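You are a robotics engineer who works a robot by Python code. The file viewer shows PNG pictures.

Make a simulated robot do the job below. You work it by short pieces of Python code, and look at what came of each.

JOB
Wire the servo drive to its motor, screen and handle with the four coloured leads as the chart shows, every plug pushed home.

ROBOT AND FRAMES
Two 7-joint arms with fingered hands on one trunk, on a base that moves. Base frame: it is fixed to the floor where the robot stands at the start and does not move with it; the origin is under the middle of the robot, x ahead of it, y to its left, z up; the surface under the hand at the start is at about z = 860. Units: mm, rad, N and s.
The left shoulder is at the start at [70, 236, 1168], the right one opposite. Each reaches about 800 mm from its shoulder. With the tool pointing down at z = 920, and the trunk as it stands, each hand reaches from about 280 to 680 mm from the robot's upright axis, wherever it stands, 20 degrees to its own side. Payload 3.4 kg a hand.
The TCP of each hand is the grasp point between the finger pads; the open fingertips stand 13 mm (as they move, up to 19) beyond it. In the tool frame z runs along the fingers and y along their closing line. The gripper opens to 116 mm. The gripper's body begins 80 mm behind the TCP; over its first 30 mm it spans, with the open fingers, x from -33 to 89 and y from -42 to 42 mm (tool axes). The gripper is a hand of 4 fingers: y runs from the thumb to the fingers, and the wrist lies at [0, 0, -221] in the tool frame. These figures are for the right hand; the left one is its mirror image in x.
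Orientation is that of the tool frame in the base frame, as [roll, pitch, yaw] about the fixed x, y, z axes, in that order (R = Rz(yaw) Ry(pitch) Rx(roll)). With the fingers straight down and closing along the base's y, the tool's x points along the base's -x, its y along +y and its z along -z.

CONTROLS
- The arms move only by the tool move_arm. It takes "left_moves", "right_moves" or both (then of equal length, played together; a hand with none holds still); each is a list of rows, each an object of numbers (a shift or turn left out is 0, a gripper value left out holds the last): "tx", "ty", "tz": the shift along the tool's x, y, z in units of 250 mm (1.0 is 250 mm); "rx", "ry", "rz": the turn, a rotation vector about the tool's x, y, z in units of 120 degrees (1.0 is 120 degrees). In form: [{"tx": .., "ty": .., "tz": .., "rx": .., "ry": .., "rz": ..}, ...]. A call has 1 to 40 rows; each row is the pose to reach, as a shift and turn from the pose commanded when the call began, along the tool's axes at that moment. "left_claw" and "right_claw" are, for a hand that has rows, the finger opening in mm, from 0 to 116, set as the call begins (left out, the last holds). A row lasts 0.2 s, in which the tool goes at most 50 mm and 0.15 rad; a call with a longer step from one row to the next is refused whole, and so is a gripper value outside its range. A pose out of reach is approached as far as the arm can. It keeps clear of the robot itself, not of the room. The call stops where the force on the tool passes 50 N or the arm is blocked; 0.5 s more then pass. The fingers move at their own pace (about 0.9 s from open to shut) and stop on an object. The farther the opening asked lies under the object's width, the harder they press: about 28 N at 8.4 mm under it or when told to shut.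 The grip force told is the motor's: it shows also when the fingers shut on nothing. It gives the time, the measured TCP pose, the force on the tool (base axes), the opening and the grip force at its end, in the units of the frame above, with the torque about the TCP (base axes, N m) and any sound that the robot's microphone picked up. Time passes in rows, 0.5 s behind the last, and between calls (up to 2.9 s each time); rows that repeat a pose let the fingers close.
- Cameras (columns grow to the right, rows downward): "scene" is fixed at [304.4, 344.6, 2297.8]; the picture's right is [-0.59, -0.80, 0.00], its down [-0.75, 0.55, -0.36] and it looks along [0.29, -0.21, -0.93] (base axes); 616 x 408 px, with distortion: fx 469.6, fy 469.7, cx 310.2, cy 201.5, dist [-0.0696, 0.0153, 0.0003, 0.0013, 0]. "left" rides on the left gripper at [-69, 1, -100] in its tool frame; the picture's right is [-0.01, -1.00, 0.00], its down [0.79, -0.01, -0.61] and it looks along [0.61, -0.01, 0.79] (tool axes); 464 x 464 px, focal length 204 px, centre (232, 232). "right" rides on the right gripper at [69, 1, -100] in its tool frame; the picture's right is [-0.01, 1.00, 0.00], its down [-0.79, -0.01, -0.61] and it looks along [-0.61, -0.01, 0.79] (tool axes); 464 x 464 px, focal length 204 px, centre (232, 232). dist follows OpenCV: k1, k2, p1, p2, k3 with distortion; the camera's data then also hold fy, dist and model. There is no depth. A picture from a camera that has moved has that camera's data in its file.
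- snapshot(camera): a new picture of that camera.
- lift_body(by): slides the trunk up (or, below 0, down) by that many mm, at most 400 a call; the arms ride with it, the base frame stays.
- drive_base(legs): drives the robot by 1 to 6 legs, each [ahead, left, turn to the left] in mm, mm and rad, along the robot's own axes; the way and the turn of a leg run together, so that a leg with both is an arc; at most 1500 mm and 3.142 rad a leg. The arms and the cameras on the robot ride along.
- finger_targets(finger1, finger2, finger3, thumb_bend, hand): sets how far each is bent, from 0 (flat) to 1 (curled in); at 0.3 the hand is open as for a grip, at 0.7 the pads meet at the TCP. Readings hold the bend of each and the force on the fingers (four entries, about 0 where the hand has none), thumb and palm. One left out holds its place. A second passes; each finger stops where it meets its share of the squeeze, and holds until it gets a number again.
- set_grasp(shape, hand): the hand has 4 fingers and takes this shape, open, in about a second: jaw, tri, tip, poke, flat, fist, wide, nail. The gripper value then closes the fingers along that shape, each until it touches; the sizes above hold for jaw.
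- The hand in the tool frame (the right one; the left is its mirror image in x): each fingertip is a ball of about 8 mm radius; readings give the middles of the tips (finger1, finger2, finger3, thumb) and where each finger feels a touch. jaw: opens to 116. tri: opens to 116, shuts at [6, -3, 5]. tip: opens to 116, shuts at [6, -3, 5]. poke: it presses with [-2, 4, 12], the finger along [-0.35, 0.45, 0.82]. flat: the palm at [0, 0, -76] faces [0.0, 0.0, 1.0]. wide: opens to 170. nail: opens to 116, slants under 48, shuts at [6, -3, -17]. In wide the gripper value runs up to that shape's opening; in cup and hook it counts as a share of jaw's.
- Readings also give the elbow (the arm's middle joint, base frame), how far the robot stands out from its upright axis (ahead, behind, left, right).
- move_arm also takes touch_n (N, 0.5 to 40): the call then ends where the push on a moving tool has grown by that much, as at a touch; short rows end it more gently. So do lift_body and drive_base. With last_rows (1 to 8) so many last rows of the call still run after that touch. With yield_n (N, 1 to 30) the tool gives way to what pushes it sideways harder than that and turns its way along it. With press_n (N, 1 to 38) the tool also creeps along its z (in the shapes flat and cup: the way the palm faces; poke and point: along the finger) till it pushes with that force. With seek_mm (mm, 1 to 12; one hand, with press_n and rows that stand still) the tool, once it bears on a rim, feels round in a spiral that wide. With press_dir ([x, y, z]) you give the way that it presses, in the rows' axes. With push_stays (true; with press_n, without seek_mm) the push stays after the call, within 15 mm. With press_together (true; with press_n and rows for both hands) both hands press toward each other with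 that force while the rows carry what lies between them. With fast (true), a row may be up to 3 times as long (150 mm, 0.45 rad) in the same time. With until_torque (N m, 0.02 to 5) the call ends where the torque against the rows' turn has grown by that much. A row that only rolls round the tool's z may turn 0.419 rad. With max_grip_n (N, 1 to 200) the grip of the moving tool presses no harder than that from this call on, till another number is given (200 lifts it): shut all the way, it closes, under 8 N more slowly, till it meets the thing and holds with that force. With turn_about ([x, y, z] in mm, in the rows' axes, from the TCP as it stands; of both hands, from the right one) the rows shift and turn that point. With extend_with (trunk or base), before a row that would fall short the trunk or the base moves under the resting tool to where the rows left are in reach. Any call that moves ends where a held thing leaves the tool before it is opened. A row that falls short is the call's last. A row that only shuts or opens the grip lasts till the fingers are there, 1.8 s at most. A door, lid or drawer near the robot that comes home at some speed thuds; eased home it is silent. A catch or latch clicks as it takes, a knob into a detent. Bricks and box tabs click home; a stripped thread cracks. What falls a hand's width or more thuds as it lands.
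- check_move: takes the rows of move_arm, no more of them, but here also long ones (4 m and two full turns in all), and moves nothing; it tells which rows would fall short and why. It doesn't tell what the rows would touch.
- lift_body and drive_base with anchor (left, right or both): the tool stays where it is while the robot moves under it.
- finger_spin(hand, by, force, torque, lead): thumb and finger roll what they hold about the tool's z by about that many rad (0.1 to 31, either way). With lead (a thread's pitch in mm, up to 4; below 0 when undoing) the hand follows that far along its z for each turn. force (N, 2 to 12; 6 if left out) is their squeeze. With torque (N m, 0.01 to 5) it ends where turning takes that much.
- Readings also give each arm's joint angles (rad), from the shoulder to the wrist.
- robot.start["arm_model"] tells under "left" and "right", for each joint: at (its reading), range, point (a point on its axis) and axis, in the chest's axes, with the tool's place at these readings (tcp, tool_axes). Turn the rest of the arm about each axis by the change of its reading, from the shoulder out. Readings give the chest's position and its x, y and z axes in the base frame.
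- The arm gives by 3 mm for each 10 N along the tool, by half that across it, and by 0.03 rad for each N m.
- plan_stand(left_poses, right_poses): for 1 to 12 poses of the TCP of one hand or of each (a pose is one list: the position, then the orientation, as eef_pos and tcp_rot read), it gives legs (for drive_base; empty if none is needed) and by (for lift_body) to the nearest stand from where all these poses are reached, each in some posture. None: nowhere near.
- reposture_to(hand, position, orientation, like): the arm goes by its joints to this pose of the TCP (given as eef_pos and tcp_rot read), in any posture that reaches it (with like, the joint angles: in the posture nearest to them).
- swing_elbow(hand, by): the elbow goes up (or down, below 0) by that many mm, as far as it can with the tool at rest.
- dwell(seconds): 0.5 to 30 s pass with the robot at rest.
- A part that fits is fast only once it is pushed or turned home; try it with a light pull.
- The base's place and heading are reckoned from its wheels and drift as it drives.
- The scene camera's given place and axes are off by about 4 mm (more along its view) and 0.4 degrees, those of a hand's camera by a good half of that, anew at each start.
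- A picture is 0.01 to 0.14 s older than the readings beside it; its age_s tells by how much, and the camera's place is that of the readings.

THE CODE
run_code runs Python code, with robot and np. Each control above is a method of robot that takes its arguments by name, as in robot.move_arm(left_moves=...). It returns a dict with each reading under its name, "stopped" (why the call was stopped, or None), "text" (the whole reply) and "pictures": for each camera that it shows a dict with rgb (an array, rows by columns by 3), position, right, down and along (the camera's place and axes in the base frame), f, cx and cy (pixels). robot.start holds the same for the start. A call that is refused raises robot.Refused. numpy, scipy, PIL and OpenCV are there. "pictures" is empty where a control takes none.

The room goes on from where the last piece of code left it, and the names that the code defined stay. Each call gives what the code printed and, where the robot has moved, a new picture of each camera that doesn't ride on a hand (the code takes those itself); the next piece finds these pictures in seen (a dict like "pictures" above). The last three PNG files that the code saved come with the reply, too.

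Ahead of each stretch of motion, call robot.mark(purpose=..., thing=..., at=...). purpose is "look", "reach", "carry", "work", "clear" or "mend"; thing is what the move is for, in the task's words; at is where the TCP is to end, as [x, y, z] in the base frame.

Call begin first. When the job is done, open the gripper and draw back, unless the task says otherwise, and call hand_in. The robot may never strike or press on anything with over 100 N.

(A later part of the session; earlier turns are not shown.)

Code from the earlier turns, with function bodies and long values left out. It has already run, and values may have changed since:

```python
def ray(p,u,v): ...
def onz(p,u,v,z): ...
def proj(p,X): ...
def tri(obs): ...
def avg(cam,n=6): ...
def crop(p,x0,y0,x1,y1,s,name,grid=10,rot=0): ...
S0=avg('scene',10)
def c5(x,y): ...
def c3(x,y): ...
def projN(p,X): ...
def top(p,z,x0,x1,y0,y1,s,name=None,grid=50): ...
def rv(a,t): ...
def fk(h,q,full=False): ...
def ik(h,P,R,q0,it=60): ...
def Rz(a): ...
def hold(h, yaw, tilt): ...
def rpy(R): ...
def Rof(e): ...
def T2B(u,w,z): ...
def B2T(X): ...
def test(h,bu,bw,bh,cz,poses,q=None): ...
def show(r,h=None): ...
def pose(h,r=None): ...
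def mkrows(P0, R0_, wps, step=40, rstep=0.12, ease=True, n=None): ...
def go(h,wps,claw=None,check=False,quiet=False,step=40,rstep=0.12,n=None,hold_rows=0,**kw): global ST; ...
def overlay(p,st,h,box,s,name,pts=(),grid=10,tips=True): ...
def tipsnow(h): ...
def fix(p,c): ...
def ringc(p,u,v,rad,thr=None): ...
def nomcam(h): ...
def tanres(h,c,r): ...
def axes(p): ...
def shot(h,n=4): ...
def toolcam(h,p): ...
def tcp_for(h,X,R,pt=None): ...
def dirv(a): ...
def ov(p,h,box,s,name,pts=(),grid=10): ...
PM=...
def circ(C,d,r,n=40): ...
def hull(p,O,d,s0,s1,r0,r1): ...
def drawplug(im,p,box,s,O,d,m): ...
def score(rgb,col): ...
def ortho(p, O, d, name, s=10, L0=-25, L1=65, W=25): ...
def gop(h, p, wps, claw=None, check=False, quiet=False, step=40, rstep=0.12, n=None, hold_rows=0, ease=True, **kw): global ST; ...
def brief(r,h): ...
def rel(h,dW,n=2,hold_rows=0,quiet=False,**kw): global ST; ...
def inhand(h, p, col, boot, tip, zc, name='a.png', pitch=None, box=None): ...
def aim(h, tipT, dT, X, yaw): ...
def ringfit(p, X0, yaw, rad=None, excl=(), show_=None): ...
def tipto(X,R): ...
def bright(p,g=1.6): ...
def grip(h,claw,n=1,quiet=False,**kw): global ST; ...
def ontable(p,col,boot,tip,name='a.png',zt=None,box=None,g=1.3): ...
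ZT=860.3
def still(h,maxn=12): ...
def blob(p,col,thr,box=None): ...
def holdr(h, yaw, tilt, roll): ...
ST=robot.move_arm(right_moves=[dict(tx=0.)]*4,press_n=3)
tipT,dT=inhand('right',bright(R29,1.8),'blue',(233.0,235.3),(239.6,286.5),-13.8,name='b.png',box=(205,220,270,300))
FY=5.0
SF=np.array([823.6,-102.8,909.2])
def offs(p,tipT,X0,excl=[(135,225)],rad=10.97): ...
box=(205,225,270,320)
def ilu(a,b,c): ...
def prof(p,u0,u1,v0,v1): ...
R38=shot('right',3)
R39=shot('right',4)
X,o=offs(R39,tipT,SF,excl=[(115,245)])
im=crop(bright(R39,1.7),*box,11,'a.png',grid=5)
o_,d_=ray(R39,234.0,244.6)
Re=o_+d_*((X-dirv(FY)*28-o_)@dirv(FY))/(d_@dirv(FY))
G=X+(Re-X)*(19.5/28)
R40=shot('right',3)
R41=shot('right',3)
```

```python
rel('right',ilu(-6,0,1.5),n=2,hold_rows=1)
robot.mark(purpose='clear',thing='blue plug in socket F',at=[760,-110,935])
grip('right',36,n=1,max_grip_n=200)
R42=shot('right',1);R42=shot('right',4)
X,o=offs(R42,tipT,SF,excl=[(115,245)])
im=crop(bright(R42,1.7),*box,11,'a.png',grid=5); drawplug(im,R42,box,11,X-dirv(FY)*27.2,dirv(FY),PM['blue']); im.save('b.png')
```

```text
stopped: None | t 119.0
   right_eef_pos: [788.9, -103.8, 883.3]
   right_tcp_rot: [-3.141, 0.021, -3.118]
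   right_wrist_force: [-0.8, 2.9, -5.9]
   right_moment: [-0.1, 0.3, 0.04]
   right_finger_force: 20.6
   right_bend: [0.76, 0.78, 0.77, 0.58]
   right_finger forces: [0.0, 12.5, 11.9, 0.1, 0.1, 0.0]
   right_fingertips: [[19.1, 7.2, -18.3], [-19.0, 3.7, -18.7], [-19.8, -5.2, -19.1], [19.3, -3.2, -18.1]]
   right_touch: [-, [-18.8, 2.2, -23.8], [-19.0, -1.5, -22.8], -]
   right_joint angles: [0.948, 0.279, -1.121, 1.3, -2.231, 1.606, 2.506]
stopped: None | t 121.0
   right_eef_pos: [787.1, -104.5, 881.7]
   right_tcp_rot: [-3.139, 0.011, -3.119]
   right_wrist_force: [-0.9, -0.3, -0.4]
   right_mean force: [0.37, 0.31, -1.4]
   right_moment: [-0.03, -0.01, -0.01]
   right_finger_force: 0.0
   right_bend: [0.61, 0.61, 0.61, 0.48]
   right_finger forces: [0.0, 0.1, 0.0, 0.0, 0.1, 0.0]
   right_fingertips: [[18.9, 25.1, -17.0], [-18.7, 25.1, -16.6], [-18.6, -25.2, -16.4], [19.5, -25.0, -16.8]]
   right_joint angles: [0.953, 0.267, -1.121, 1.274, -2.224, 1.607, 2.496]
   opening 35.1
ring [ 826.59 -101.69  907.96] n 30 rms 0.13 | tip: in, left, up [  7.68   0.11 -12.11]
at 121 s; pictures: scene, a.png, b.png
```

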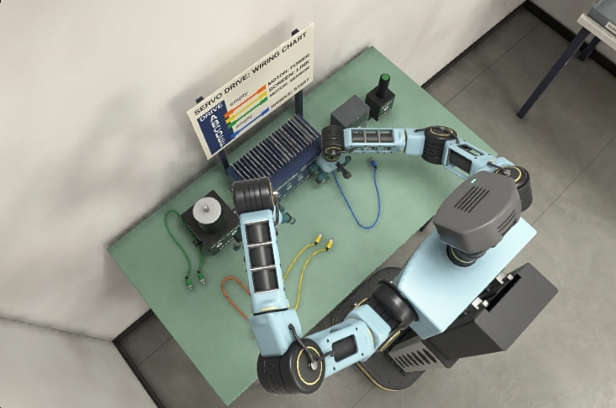

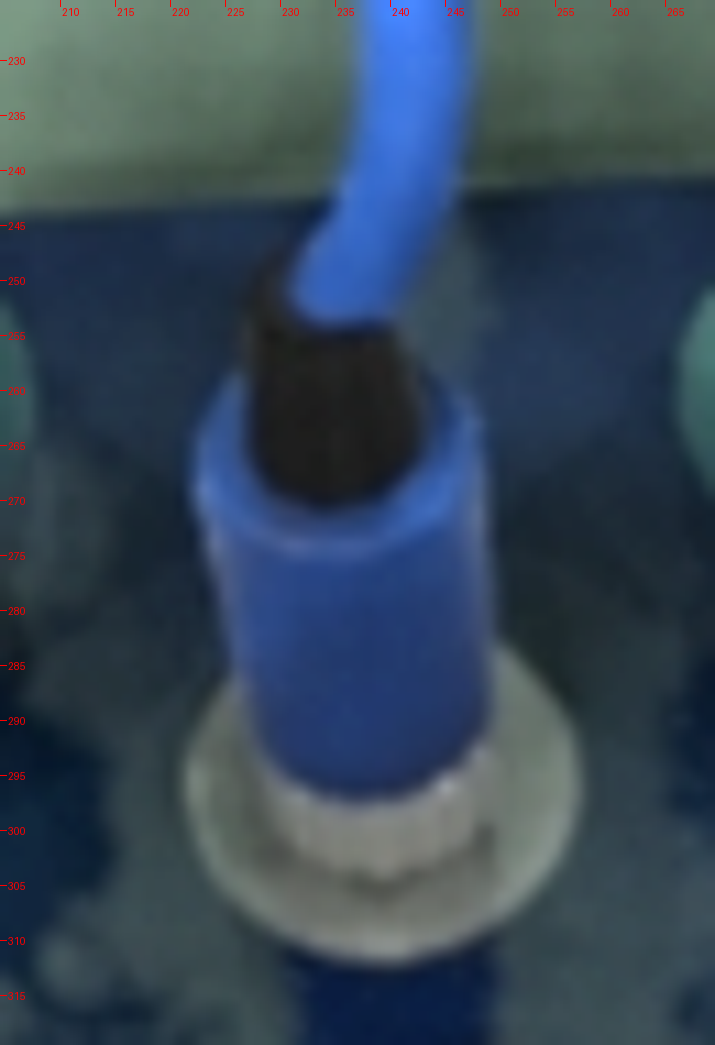

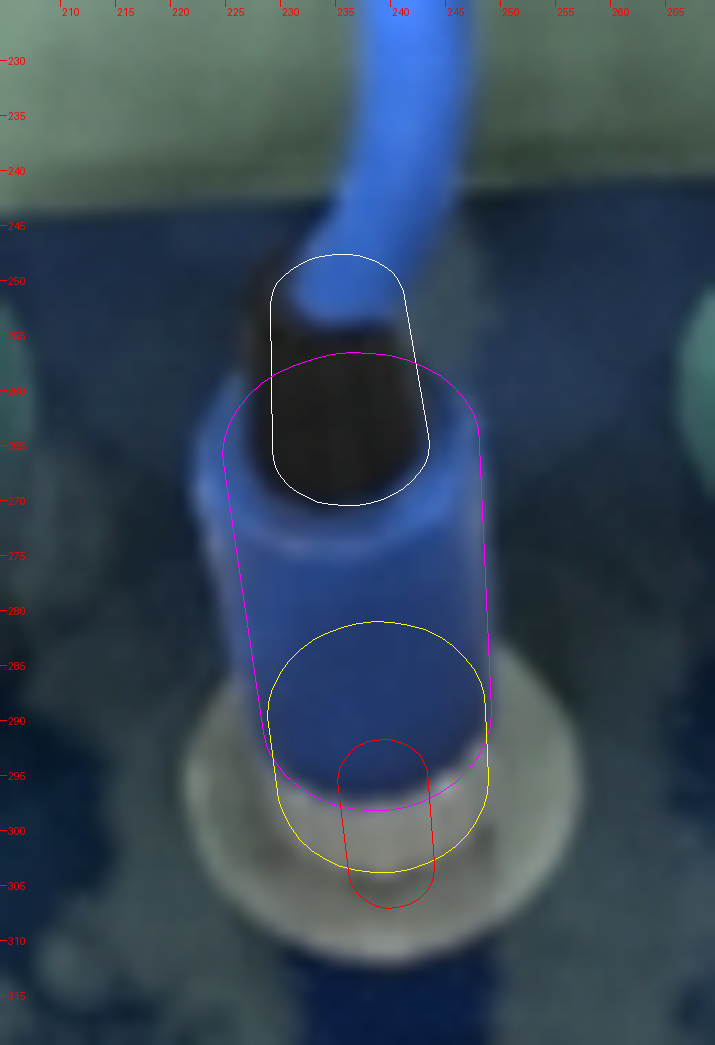

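```python
S3=avg('scene',3); top(S3,866,560,920,-460,-20,2.5,'a.png')
ov(R42,'right',(0,0,464,400),2,'b.png',grid=20)
```

```text
at 121 s; pictures: a.png, b.png
```

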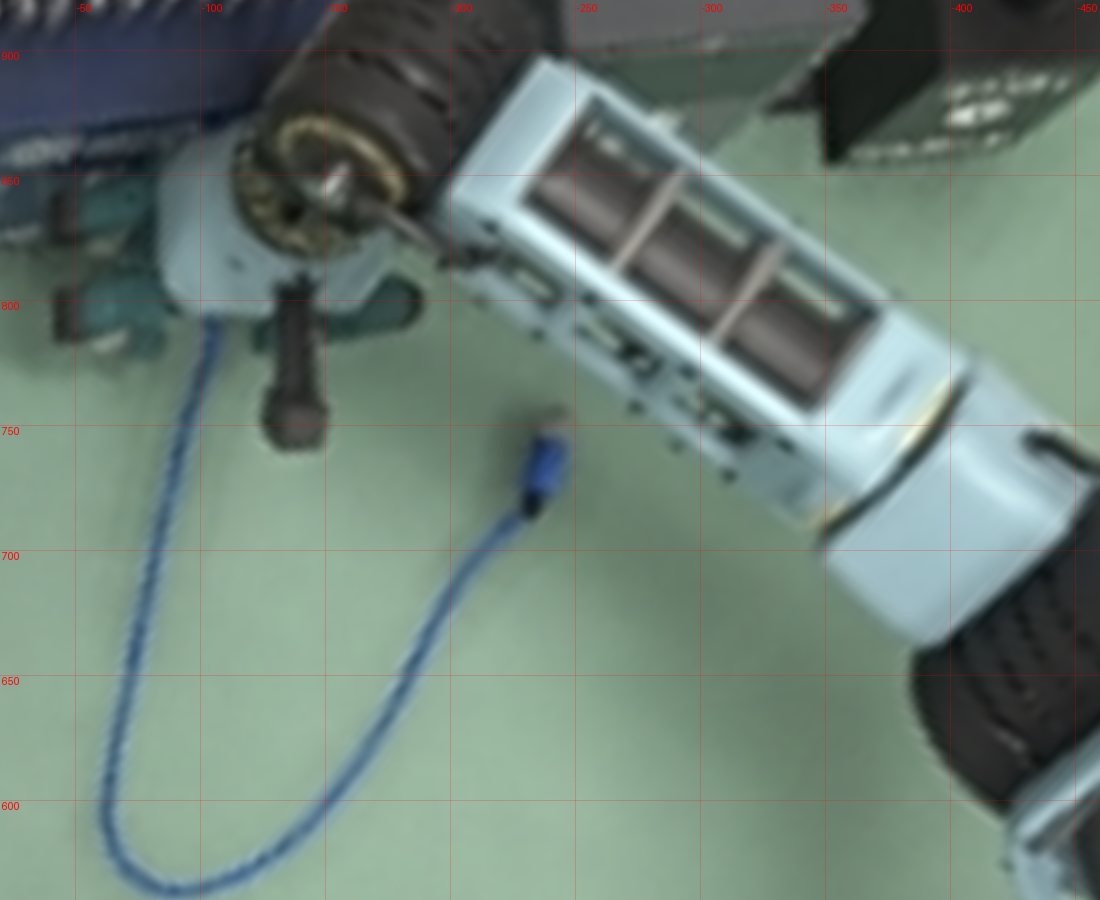

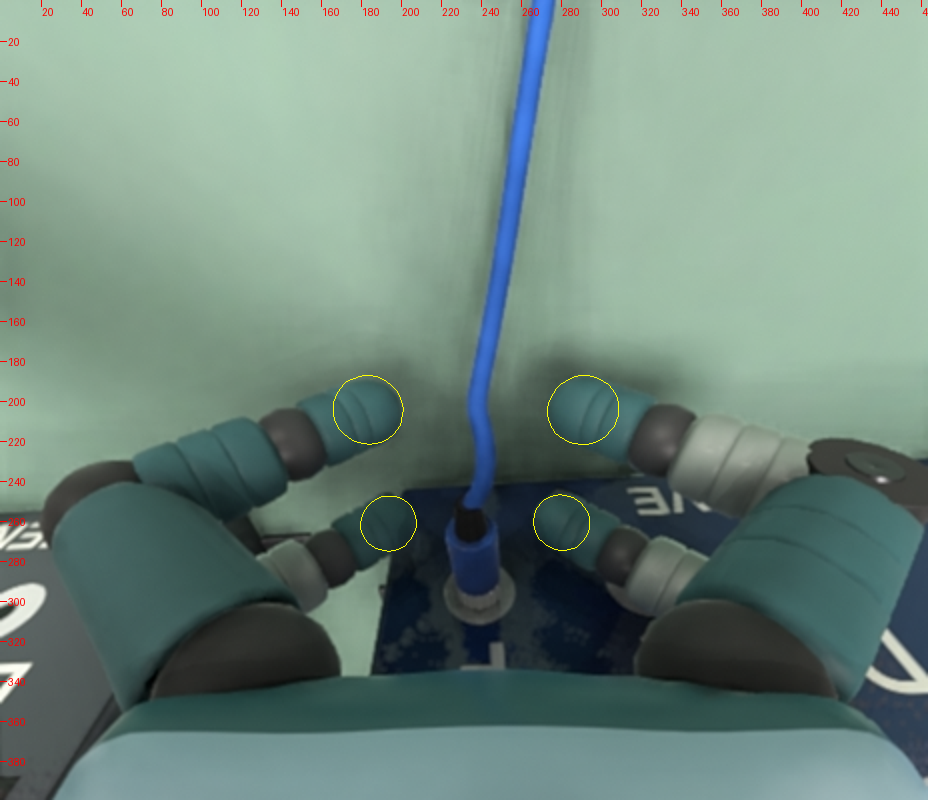

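```python
PN={'right':np.array([-19.,0,-17.5]),'left':np.array([19.,0,-17.5])}
Rg=hold('right',-17,0); G=np.array([717,-246,ZT+9.])+dirv(-17)*8
Pb=tcp_for('right',G+[0,0,26],Rg,PN['right'])
robot.mark(purpose='reach',thing='blue lead, second plug',at=list(map(float,tcp_for('right',G,Rg,PN['right']))))
wp=[(R42['P']+[-8,0,36],R42['R']),(R42['P']+[-35,-30,42],hold('right',-2,0)),(Pb+[0,15,22],hold('right',-15,0)),(Pb,Rg)]
r=gop('right',R42,wp,check=True,step=25,rstep=0.1)
if 'would fall short' not in r['text']:
    gop('right',R42,wp,step=25,rstep=0.1)
    R43=still('right',4)
    ov(bright(R43,1.3),'right',(150,150,320,320),6,'a.png',grid=5)
    ov(R43,'right',(0,0,464,400),2,'b.png',grid=20)
```

```text
11 every row is in reach
stopped: None | t 123.6
   right_eef_pos: [705.6, -245.2, 882.7]
   right_tcp_rot: [3.135, 0.014, 2.846]
   right_wrist_force: [0.9, -0.6, 0.2]
   right_moment: [0.03, -0.01, 0.01]
   right_finger_force: 0.0
   right_bend: [0.61, 0.61, 0.61, 0.48]
   right_finger forces: [0.1, 0.1, 0.1, 0.0, 0.0, 0.0]
   right_fingertips: [[18.9, 25.1, -17.0], [-18.7, 25.1, -16.6], [-18.6, -25.2, -16.4], [19.5, -25.0, -16.8]]
   right_joint angles: [0.654, 0.822, -0.962, 1.904, -2.171, 1.614, 2.836]
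still after 1 7.513733
at 124 s; pictures: scene, a.png, b.png
```

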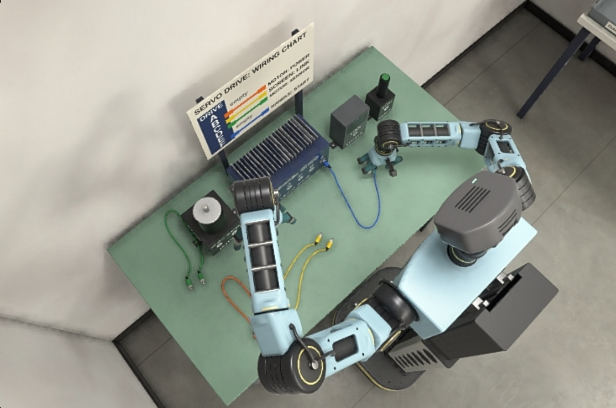

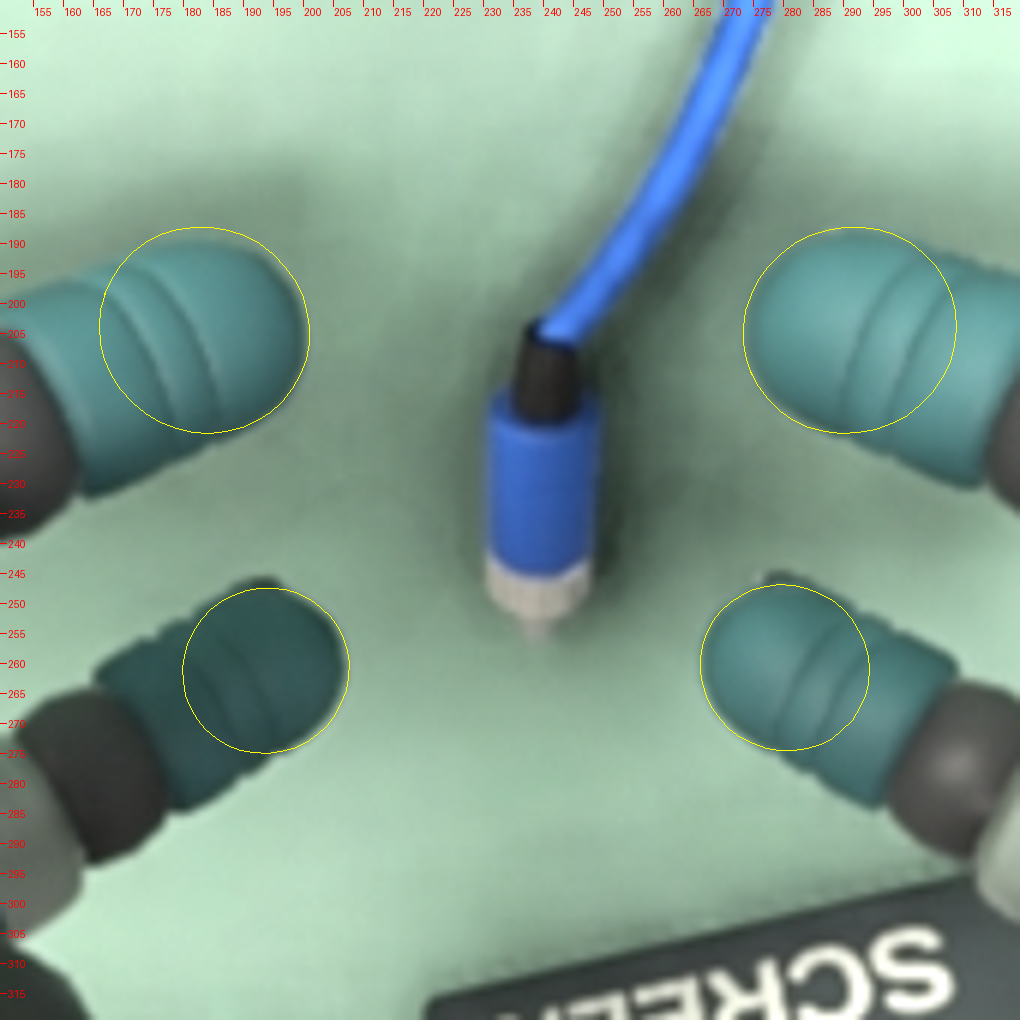

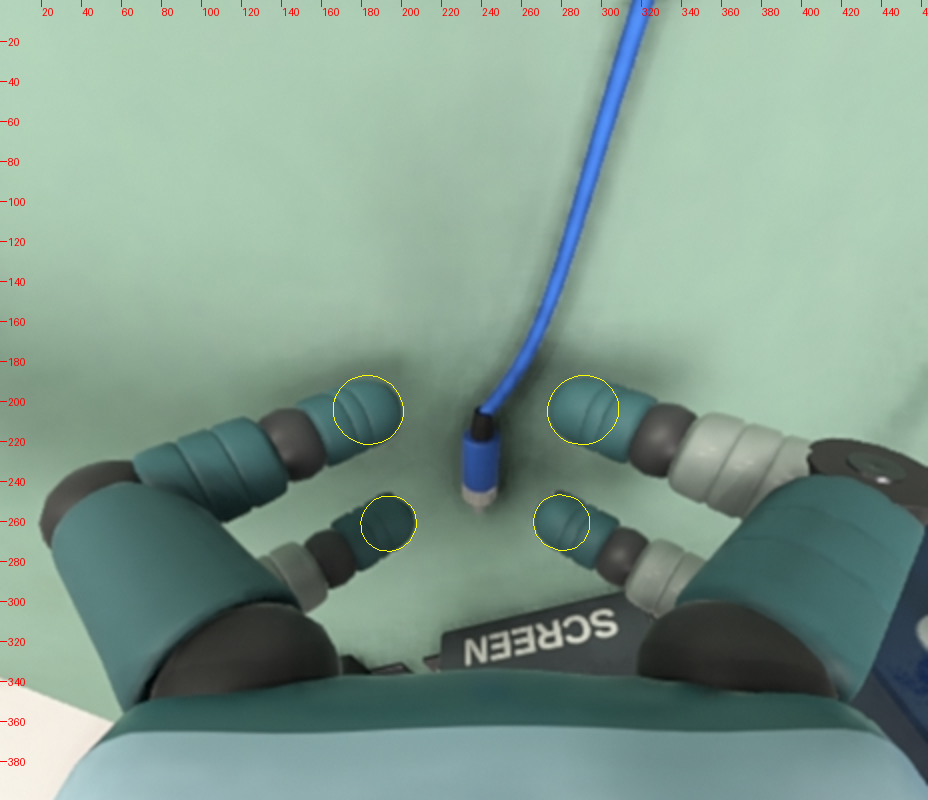

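```python
ZT=861.0
def descend(h,p,O,d,yaw,s=8.0,side=0.0,roll=0.0,claw=None):
    Rg=holdr(h,yaw,0,roll); G=O+d*s+dirv(yaw+90)*side; G[2]=ZT+9.2
    gop(h,p,[(tcp_for(h,G+[0,0,9],Rg,PN[h]),Rg),(tcp_for(h,G+[0,0,-5],Rg,PN[h]),Rg)],step=3.5,touch_n=2.0,ease=False,claw=claw)
    q=shot(h,1); q=shot(h,2); print('pinch',q['P']+q['R']@PN[h],G); return q
O,d,yaw=ontable(R43,'blue',(240.8,205.0),(239.2,254.5),name='a.png')
R44=descend('right',R43,O,d,yaw,s=7.5,side=1.0)
ov(bright(R44,1.3),'right',(150,150,320,320),6,'b.png',grid=5)
```

```text
rear [ 714.63 -246.04  867.2 ] yaw -17.8 len 45.3 model 45.9
stopped: stopped in row 11 (right hand): the force on the tool changed by as much as was asked; the commanded pose now lies on the row's line, as far along as the tool got | t 126.3
   right_eef_pos: [705.1, -240.2, 853.5]
   right_tcp_rot: [-3.14, -0.001, 2.829]
   right_wrist_force: [-0.3, -0.6, 0.1]
   right_moment: [0.02, -0.02, 0.01]
   right_finger_force: 0.1
   right_bend: [0.61, 0.61, 0.61, 0.48]
   right_finger forces: [0.1, 0.6, 0.0, 0.0, 0.0, 0.1]
   right_fingertips: [[18.9, 25.1, -17.0], [-18.7, 25.1, -16.6], [-18.6, -25.2, -16.4], [19.5, -25.0, -16.8]]
   right_touch: [-, [-19.5, 24.7, -7.7], -, -]
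   right_joint angles: [0.628, 0.777, -0.991, 1.827, -2.211, 1.569, 2.834]
   stopped in row 11 (right hand): the force on the tool changed by as much as was asked; the commanded pose now lies on the row's line, as far along as the tool got
pinch [ 723.23 -245.58  870.8 ] [ 722.08 -247.38  870.2 ]
at 126 s; pictures: scene, a.png, b.png
```

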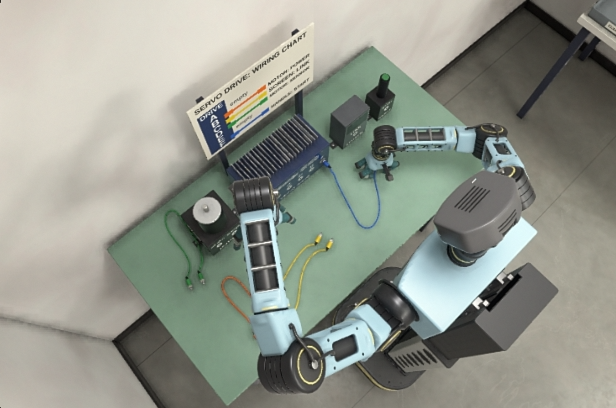

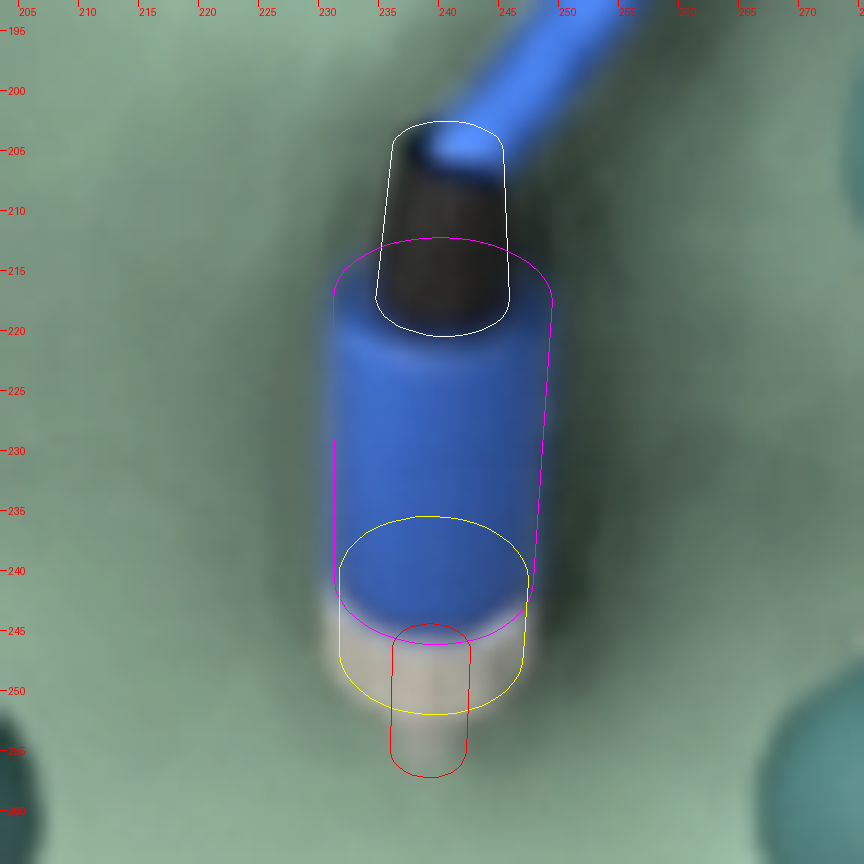

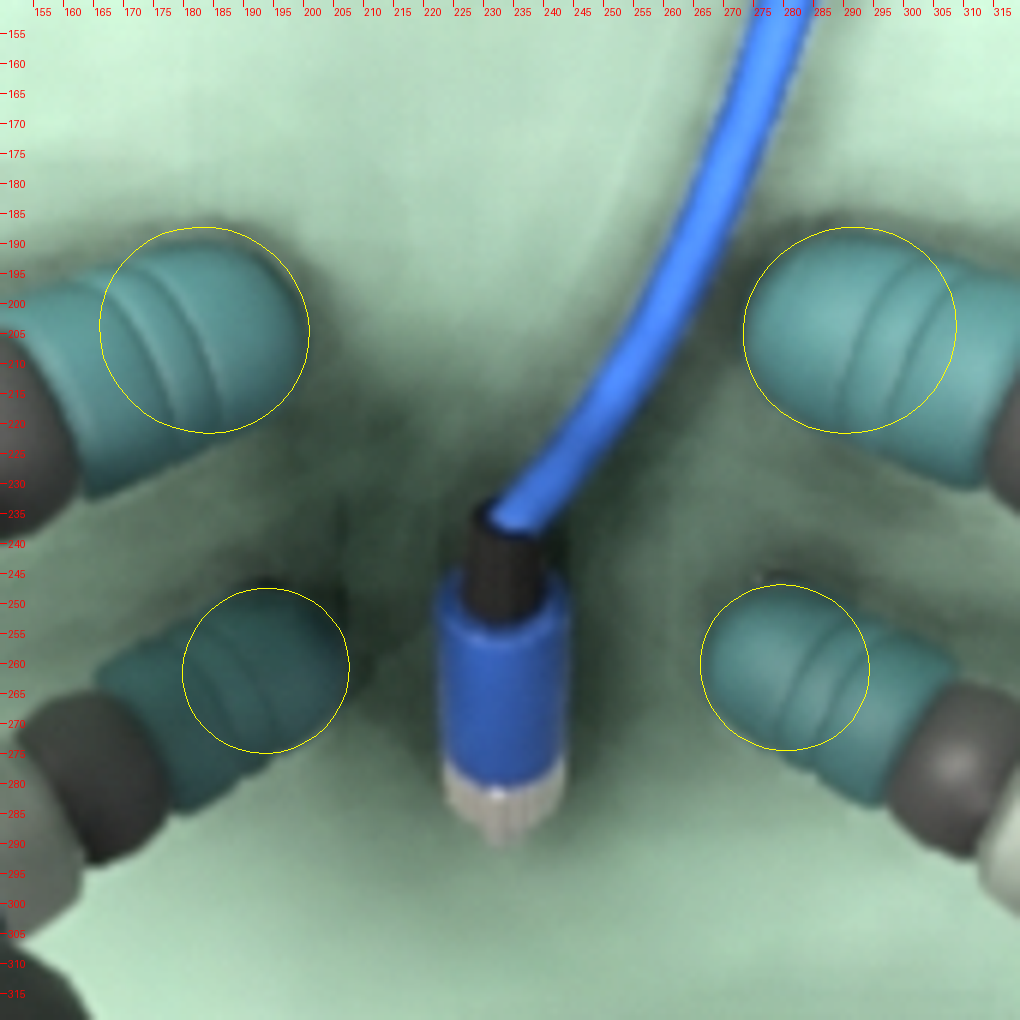

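```python
def pinch(h,dy=0.0,dx=0.0,g=17,pre=25,press=8):
    global ST
    rows=[dict(tx=dx/250*k/2,ty=dy/250*k/2) for k in (1,2,2)]
    ST=robot.move_arm(**{h+'_moves':rows,h+'_claw':pre},press_n=3); print(ST['stopped'],ST[h+'_finger forces'])
    grip(h,0,n=6,press_n=3,max_grip_n=5,quiet=True); print(ST['stopped'],ST[h+'_finger forces'],ST[h+'_fingertips'])
    grip(h,0,n=6,press_n=press,max_grip_n=g)
    q=shot(h,1); q=shot(h,3); return q
R45=pinch('right',dy=-2.0)
ov(bright(R45,1.5),'right',(180,180,300,310),8,'a.png',grid=5)
```

```text
None [0.9, 0.6, 0.9, 0.1, 0.6, 0.0]
None [0.0, 3.8, 4.1, 0.0, 0.1, 0.0] [[19.3, 7.7, -16.9], [-19.2, 10.7, -17.7], [-19.2, -13.0, -18.1], [19.4, -4.8, -16.8]]
stopped: None | t 130.9
   right_eef_pos: [706.4, -241.9, 850.2]
   right_tcp_rot: [-3.141, -0.001, 2.829]
   right_wrist_force: [-0.6, 0.2, 8.6]
   right_mean force: [0.02, 0.14, 6.5]
   right_moment: [0.0, -0.01, -0.02]
   right_finger_force: 17.1
   right_bend: [0.75, 0.74, 0.73, 0.57]
   right_finger forces: [0.0, 14.2, 14.9, 0.0, 0.1, 0.0]
   right_fingertips: [[19.0, 8.2, -18.4], [-19.0, 10.5, -19.1], [-18.9, -11.0, -18.5], [19.1, -4.1, -17.8]]
   right_touch: [-, [-19.3, 5.5, -17.2], [-18.2, -7.0, -16.5], -]
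   right_joint angles: [0.623, 0.782, -0.991, 1.824, -2.213, 1.562, 2.827]
   opening 0.1
at 132 s; pictures: scene, a.png
```

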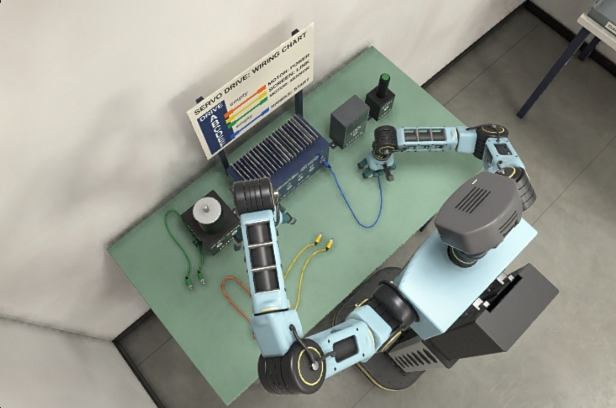

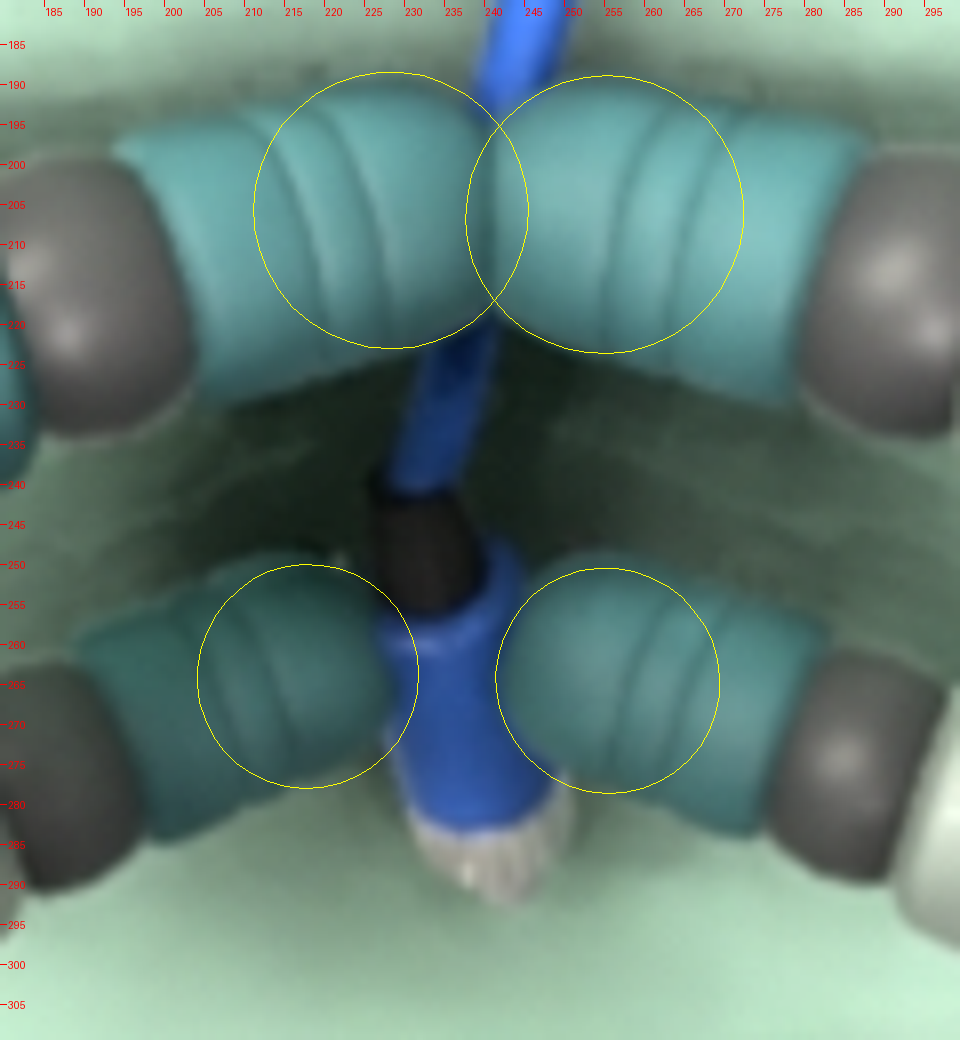

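```python
tipT,dT=inhand('right',bright(R45,1.6),'blue',(230.8,240.6),(243.0,290.0),-14.8,name='b.png',box=(205,220,270,300),pitch=0)
sc=dict(F=(321.9,160.6),LINK=c5(975,368),START=c5(1131,243),SENSOR=c5(372,861),POWER=c5(297,923),C=c5(646,637),B=c5(589,684),D=c5(703,590))
for k,v in sc.items(): print(k,onz(S0,*v,909),B2T(onz(S0,*v,909)))
print(B2T(SF))
SS=onz(S0,*sc['START'],909)+(SF-onz(S0,*sc['F'],909)); print(SS,B2T(SS))
P1,R1_=aim('right',tipT,dT,SS-dirv(FY)*25,FY+1.5); P0,_=aim('right',tipT,dT,SS-dirv(FY)*55+dirv(FY+90)*15,FY+1.5)
robot.mark(purpose='carry',thing='blue plug to handle socket START',at=list(map(float,P1)))
wp=[(R45['P']+[0,-3,25],R45['R']),(P0,R1_),(P1,R1_)]
r=gop('right',R45,wp,check=True,step=22,rstep=0.09)
if 'would fall short' not in r['text']:
    gop('right',R45,wp,step=22,rstep=0.09)
    R46=shot('right',1);R46=shot('right',4); print(R46['P']+R46['R']@tipT)
    ov(bright(R46,1.5),'right',(190,215,290,345),8,'a.png',grid=5,pts=[SS])
```

```text
pitch by length -1.3 len 44.7 tip [-48.59   4.14 -14.8 ] dir [-0.99  0.17  0.  ] pinch from body rear 5.1
F [827.34 -89.41 909.  ] [ 814.97 -168.29  909.  ]
LINK [ 844.31 -239.44  909.  ] [ 817.47 -319.26  909.  ]
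START [ 857.47 -387.37  909.  ] [ 816.39 -467.77  909.  ]
SENSOR [794.38 276.77 909.  ] [817.25 199.35 909.  ]
POWER [788.43 335.93 909.  ] [817.   258.82 909.  ]
C [815.85  52.55 909.  ] [817.13 -25.89 909.  ]
B [811.01 100.61 909.  ] [816.92  22.41 909.  ]
D [820.78   3.75 909.  ] [817.36 -74.94 909.  ]
[ 809.96 -181.27  909.2 ]
[ 853.72 -400.77  909.2 ] [ 811.38 -480.75  909.2 ]
12 every row is in reach
stopped: None | t 135.2
   right_eef_pos: [781.6, -403.2, 890.3]
   right_tcp_rot: [-3.141, 0.006, 3.084]
   right_wrist_force: [-0.7, 0.1, -0.7]
   right_moment: [0.0, 0.04, -0.02]
   right_finger_force: 16.6
   right_bend: [0.75, 0.74, 0.73, 0.57]
   right_finger forces: [0.0, 12.2, 13.0, 0.0, 0.0, 0.0]
   right_fingertips: [[19.0, 8.2, -18.4], [-19.0, 10.5, -19.1], [-18.9, -11.0, -18.5], [19.1, -4.1, -17.8]]
   right_touch: [-, [-18.6, 5.0, -16.5], [-17.2, -6.9, -16.8], -]
   right_joint angles: [0.721, 1.007, -0.857, 1.538, -1.986, 1.503, 2.108]
[ 829.65 -402.52  906.85]
at 135 s; pictures: scene, b.png, a.png
```

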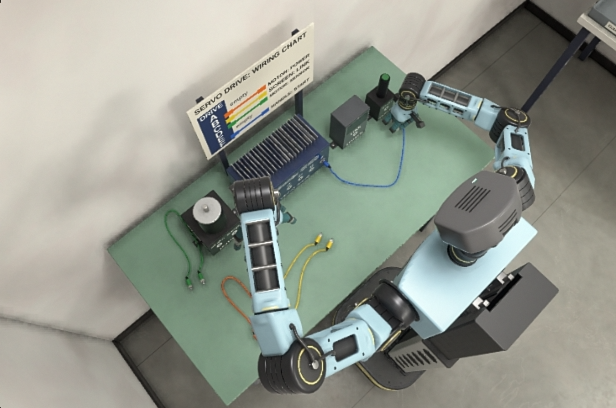

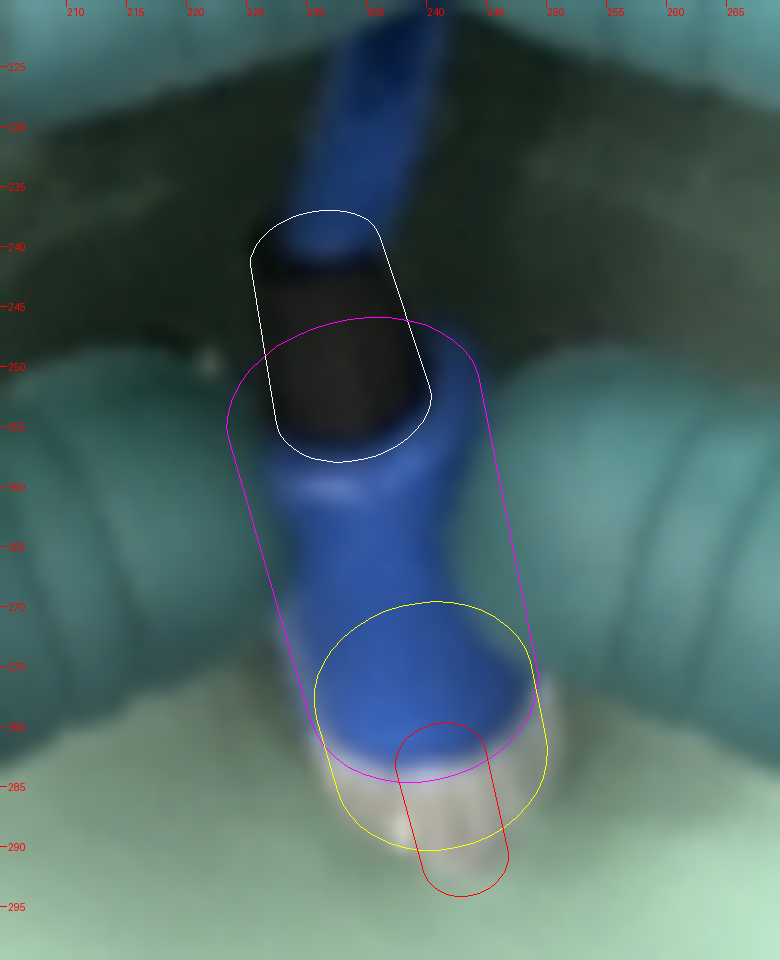

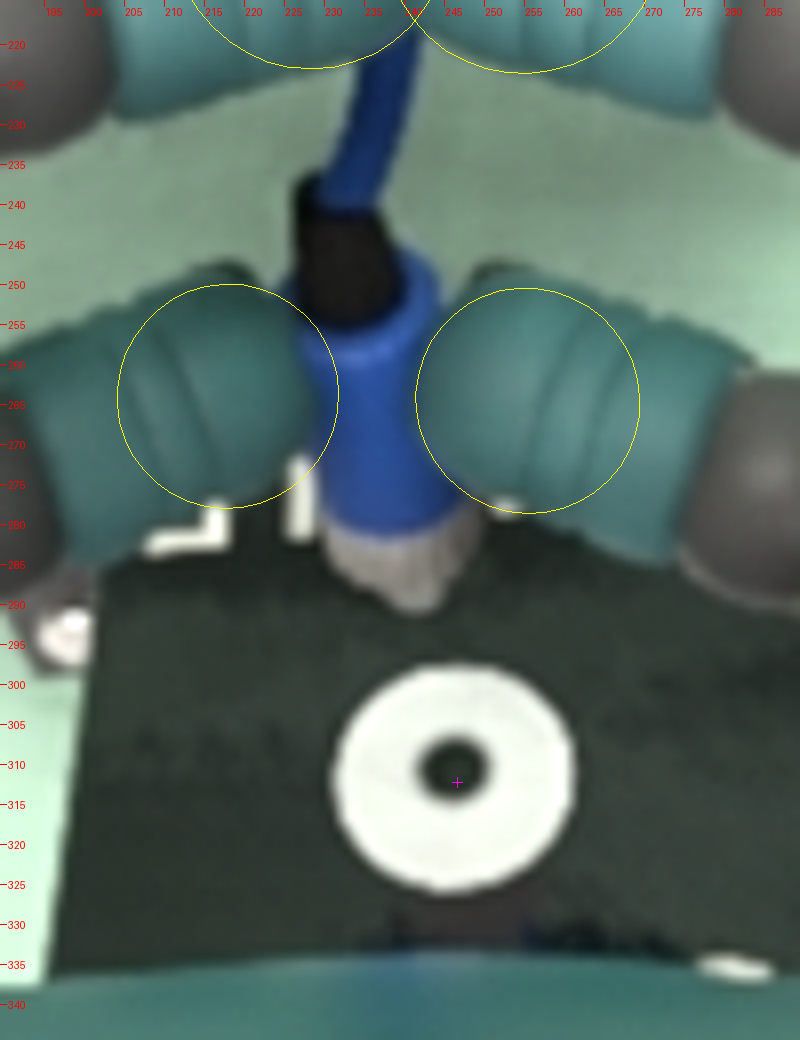

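```python
tipT,dT=inhand('right',bright(R46,1.3),'blue',(230.6,239.4),(241.7,288.0),-14.1,name='b.png',box=(205,220,270,300))
X,o=offs(R46,tipT,SS,excl=[]); print(B2T(X)); print(ringfit(R46,SS,FY))
P1,R1_=aim('right',tipT,dT,X-dirv(FY)*3.5,FY+1)
robot.mark(purpose='work',thing='blue plug into handle socket START',at=list(map(float,P1+dirv(FY)*12)))
gop('right',R46,[(P1,R1_)],step=6,ease=False,hold_rows=1,touch_n=4)
R47=shot('right',1);R47=shot('right',4); X,o=offs(R47,tipT,X,excl=[(120,240)])
box=(205,225,270,320); crop(bright(R47,1.2),*box,11,'a.png',grid=5)
```

```text
pitch by length -2.5 len 45.9 tip [-49.08   3.34 -12.79] dir [-0.99  0.15  0.04] pinch from body rear 6.0
ring [ 850.25 -401.15  910.12] n 72 rms 0.08 | tip: in, left, up [-20.26  -0.43  -5.28]
[ 807.88 -480.8   910.12]
(array([ 853.75, -401.14,  908.03]), np.float64(11.249798060862), 72, np.float64(0.08))
stopped: None | t 136.4
   right_eef_pos: [798.2, -401.5, 895.2]
   right_tcp_rot: [-3.141, 0.04, 3.095]
   right_wrist_force: [-0.4, -0.3, -1.0]
   right_moment: [-0.04, -0.01, 0.0]
   right_finger_force: 17.1
   right_bend: [0.75, 0.74, 0.73, 0.57]
   right_finger forces: [0.1, 12.0, 12.8, 0.0, 0.0, 0.0]
   right_fingertips: [[19.0, 8.2, -18.4], [-19.0, 10.5, -19.1], [-18.9, -11.0, -18.5], [19.1, -4.1, -17.8]]
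   right_touch: [-, [-19.0, 5.3, -16.9], [-18.2, -7.3, -16.0], -]
   right_joint angles: [0.75, 0.976, -0.86, 1.499, -2.014, 1.492, 2.086]
ring [ 849.86 -401.68  909.2 ] n 47 rms 0.07 | tip: in, left, up [-4.09  1.25  0.93]
at 137 s; pictures: scene, b.png, a.png
```

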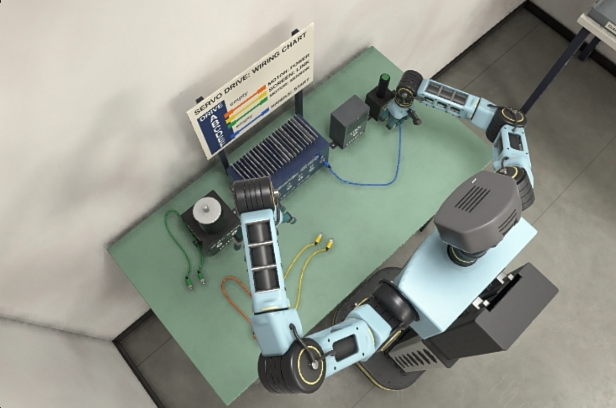

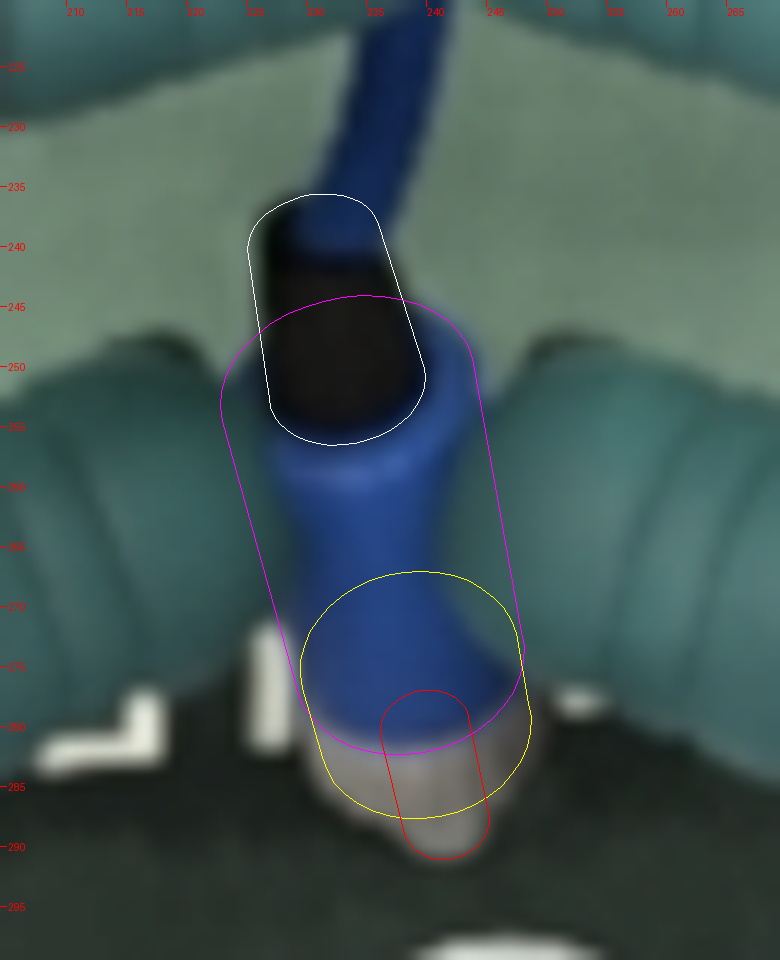

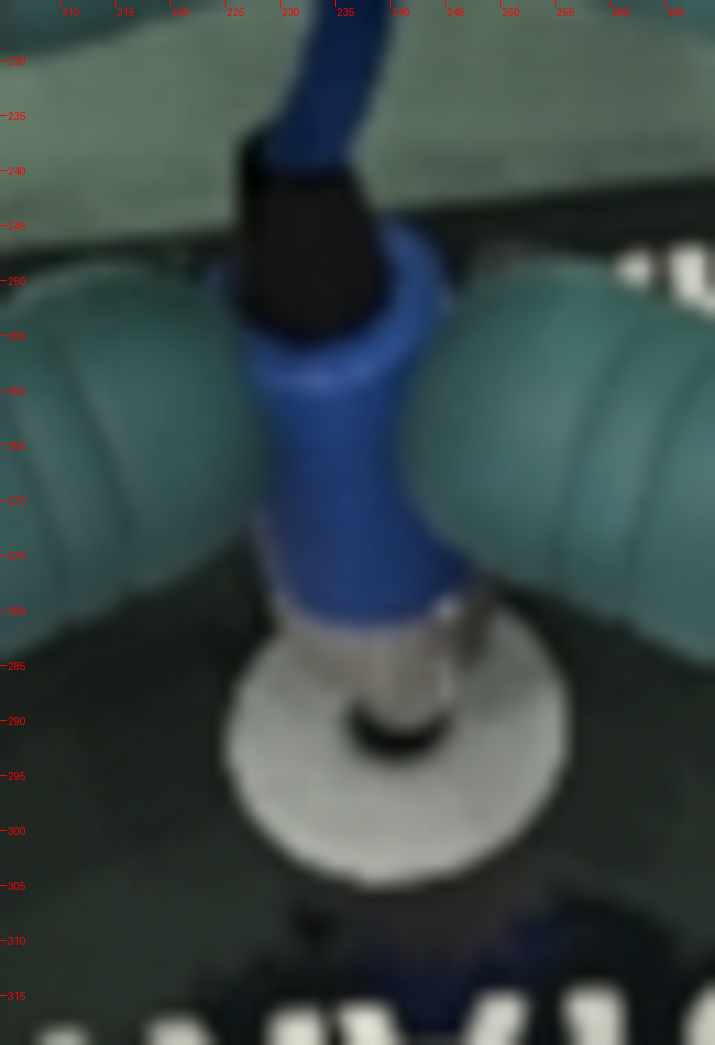

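```python
rel('right',ilu(2.8,-1.1,-0.3),n=2,hold_rows=2,quiet=True); print(ST['right_mean force'])
R48=shot('right',1);R48=shot('right',4); X,o=offs(R48,tipT,X,excl=[(120,240)])
crop(bright(R48,1.2),*box,11,'a.png',grid=5)
```

```text
[-1.56, 0.6, 0.28]
ring [ 849.94 -401.03  909.65] n 46 rms 0.06 | tip: in, left, up [-1.09 -0.57  0.67]
at 137 s; pictures: scene, a.png
```

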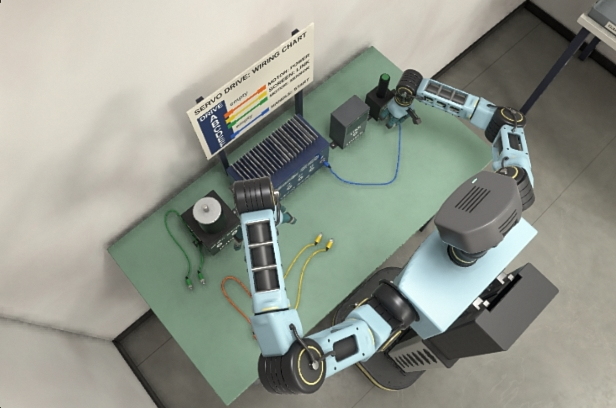

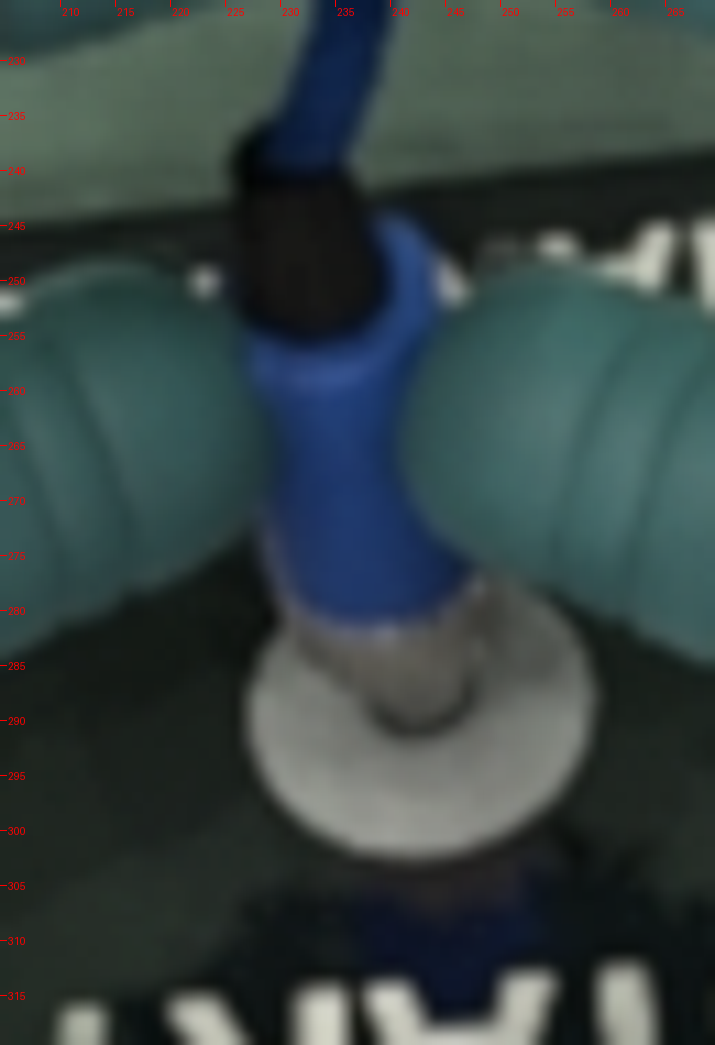

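```python
rel('right',ilu(5.0,0.3,0),n=5,hold_rows=2,touch_n=8,quiet=True); print(ST['stopped'],ST['right_mean force'])
R49=shot('right',1);R49=shot('right',3); X,o=offs(R49,tipT,X,excl=[(105,255)])
crop(bright(R49,1.2),*box,11,'a.png',grid=5)
```

```text
None [-5.91, -0.56, 0.28]
ring [ 851.09 -401.78  909.13] n 41 rms 0.08 | tip: in, left, up [ 1.59 -0.16  0.16]
at 139 s; pictures: scene, a.png
```

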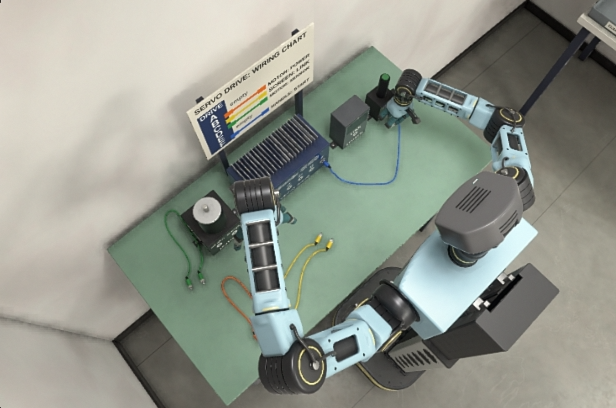

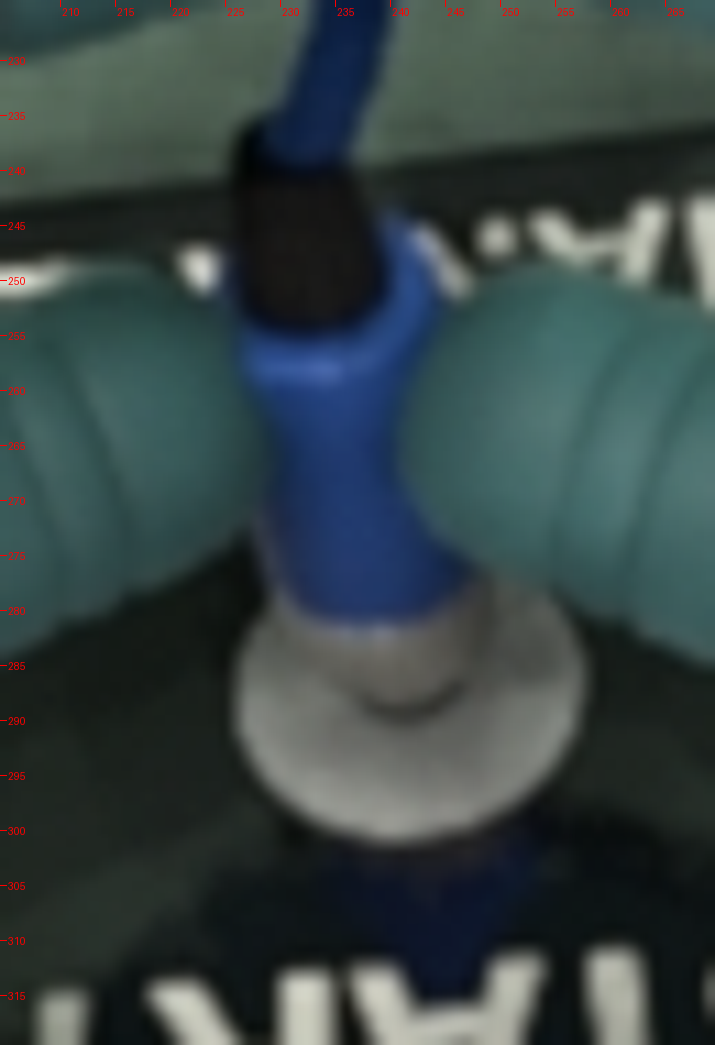

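```python
rel('right',ilu(9.5,0,0),n=10,hold_rows=2,touch_n=9.5)
R50=shot('right',1);R50=shot('right',3); X2,o=offs(R50,tipT,X,excl=[(90,270)])
crop(bright(R50,1.2),*box,11,'a.png',grid=5)
```

```text
stopped: None | t 141.6
   right_eef_pos: [811.1, -401.0, 894.3]
   right_tcp_rot: [-3.137, 0.046, 3.095]
   right_wrist_force: [-14.5, -1.1, 2.3]
   right_mean force: [-14.18, -0.77, 1.79]
   right_moment: [0.0, -0.31, -0.07]
   right_finger_force: 17.6
   right_bend: [0.75, 0.75, 0.73, 0.57]
   right_finger forces: [0.0, 13.5, 14.8, 0.1, 0.0, 0.0]
   right_fingertips: [[19.0, 8.2, -18.4], [-19.0, 10.5, -19.1], [-18.9, -11.0, -18.5], [19.1, -4.1, -17.8]]
   right_touch: [-, [-18.5, 5.3, -17.0], [-18.4, -6.4, -17.3], -]
   right_joint angles: [0.789, 0.922, -0.871, 1.414, -2.033, 1.494, 2.051]
   heard: snap
ring [ 851.7  -402.43  908.05] n 34 rms 0.08 | tip: in, left, up [7.48 0.3  1.1 ]
at 142 s; pictures: scene, a.png
```

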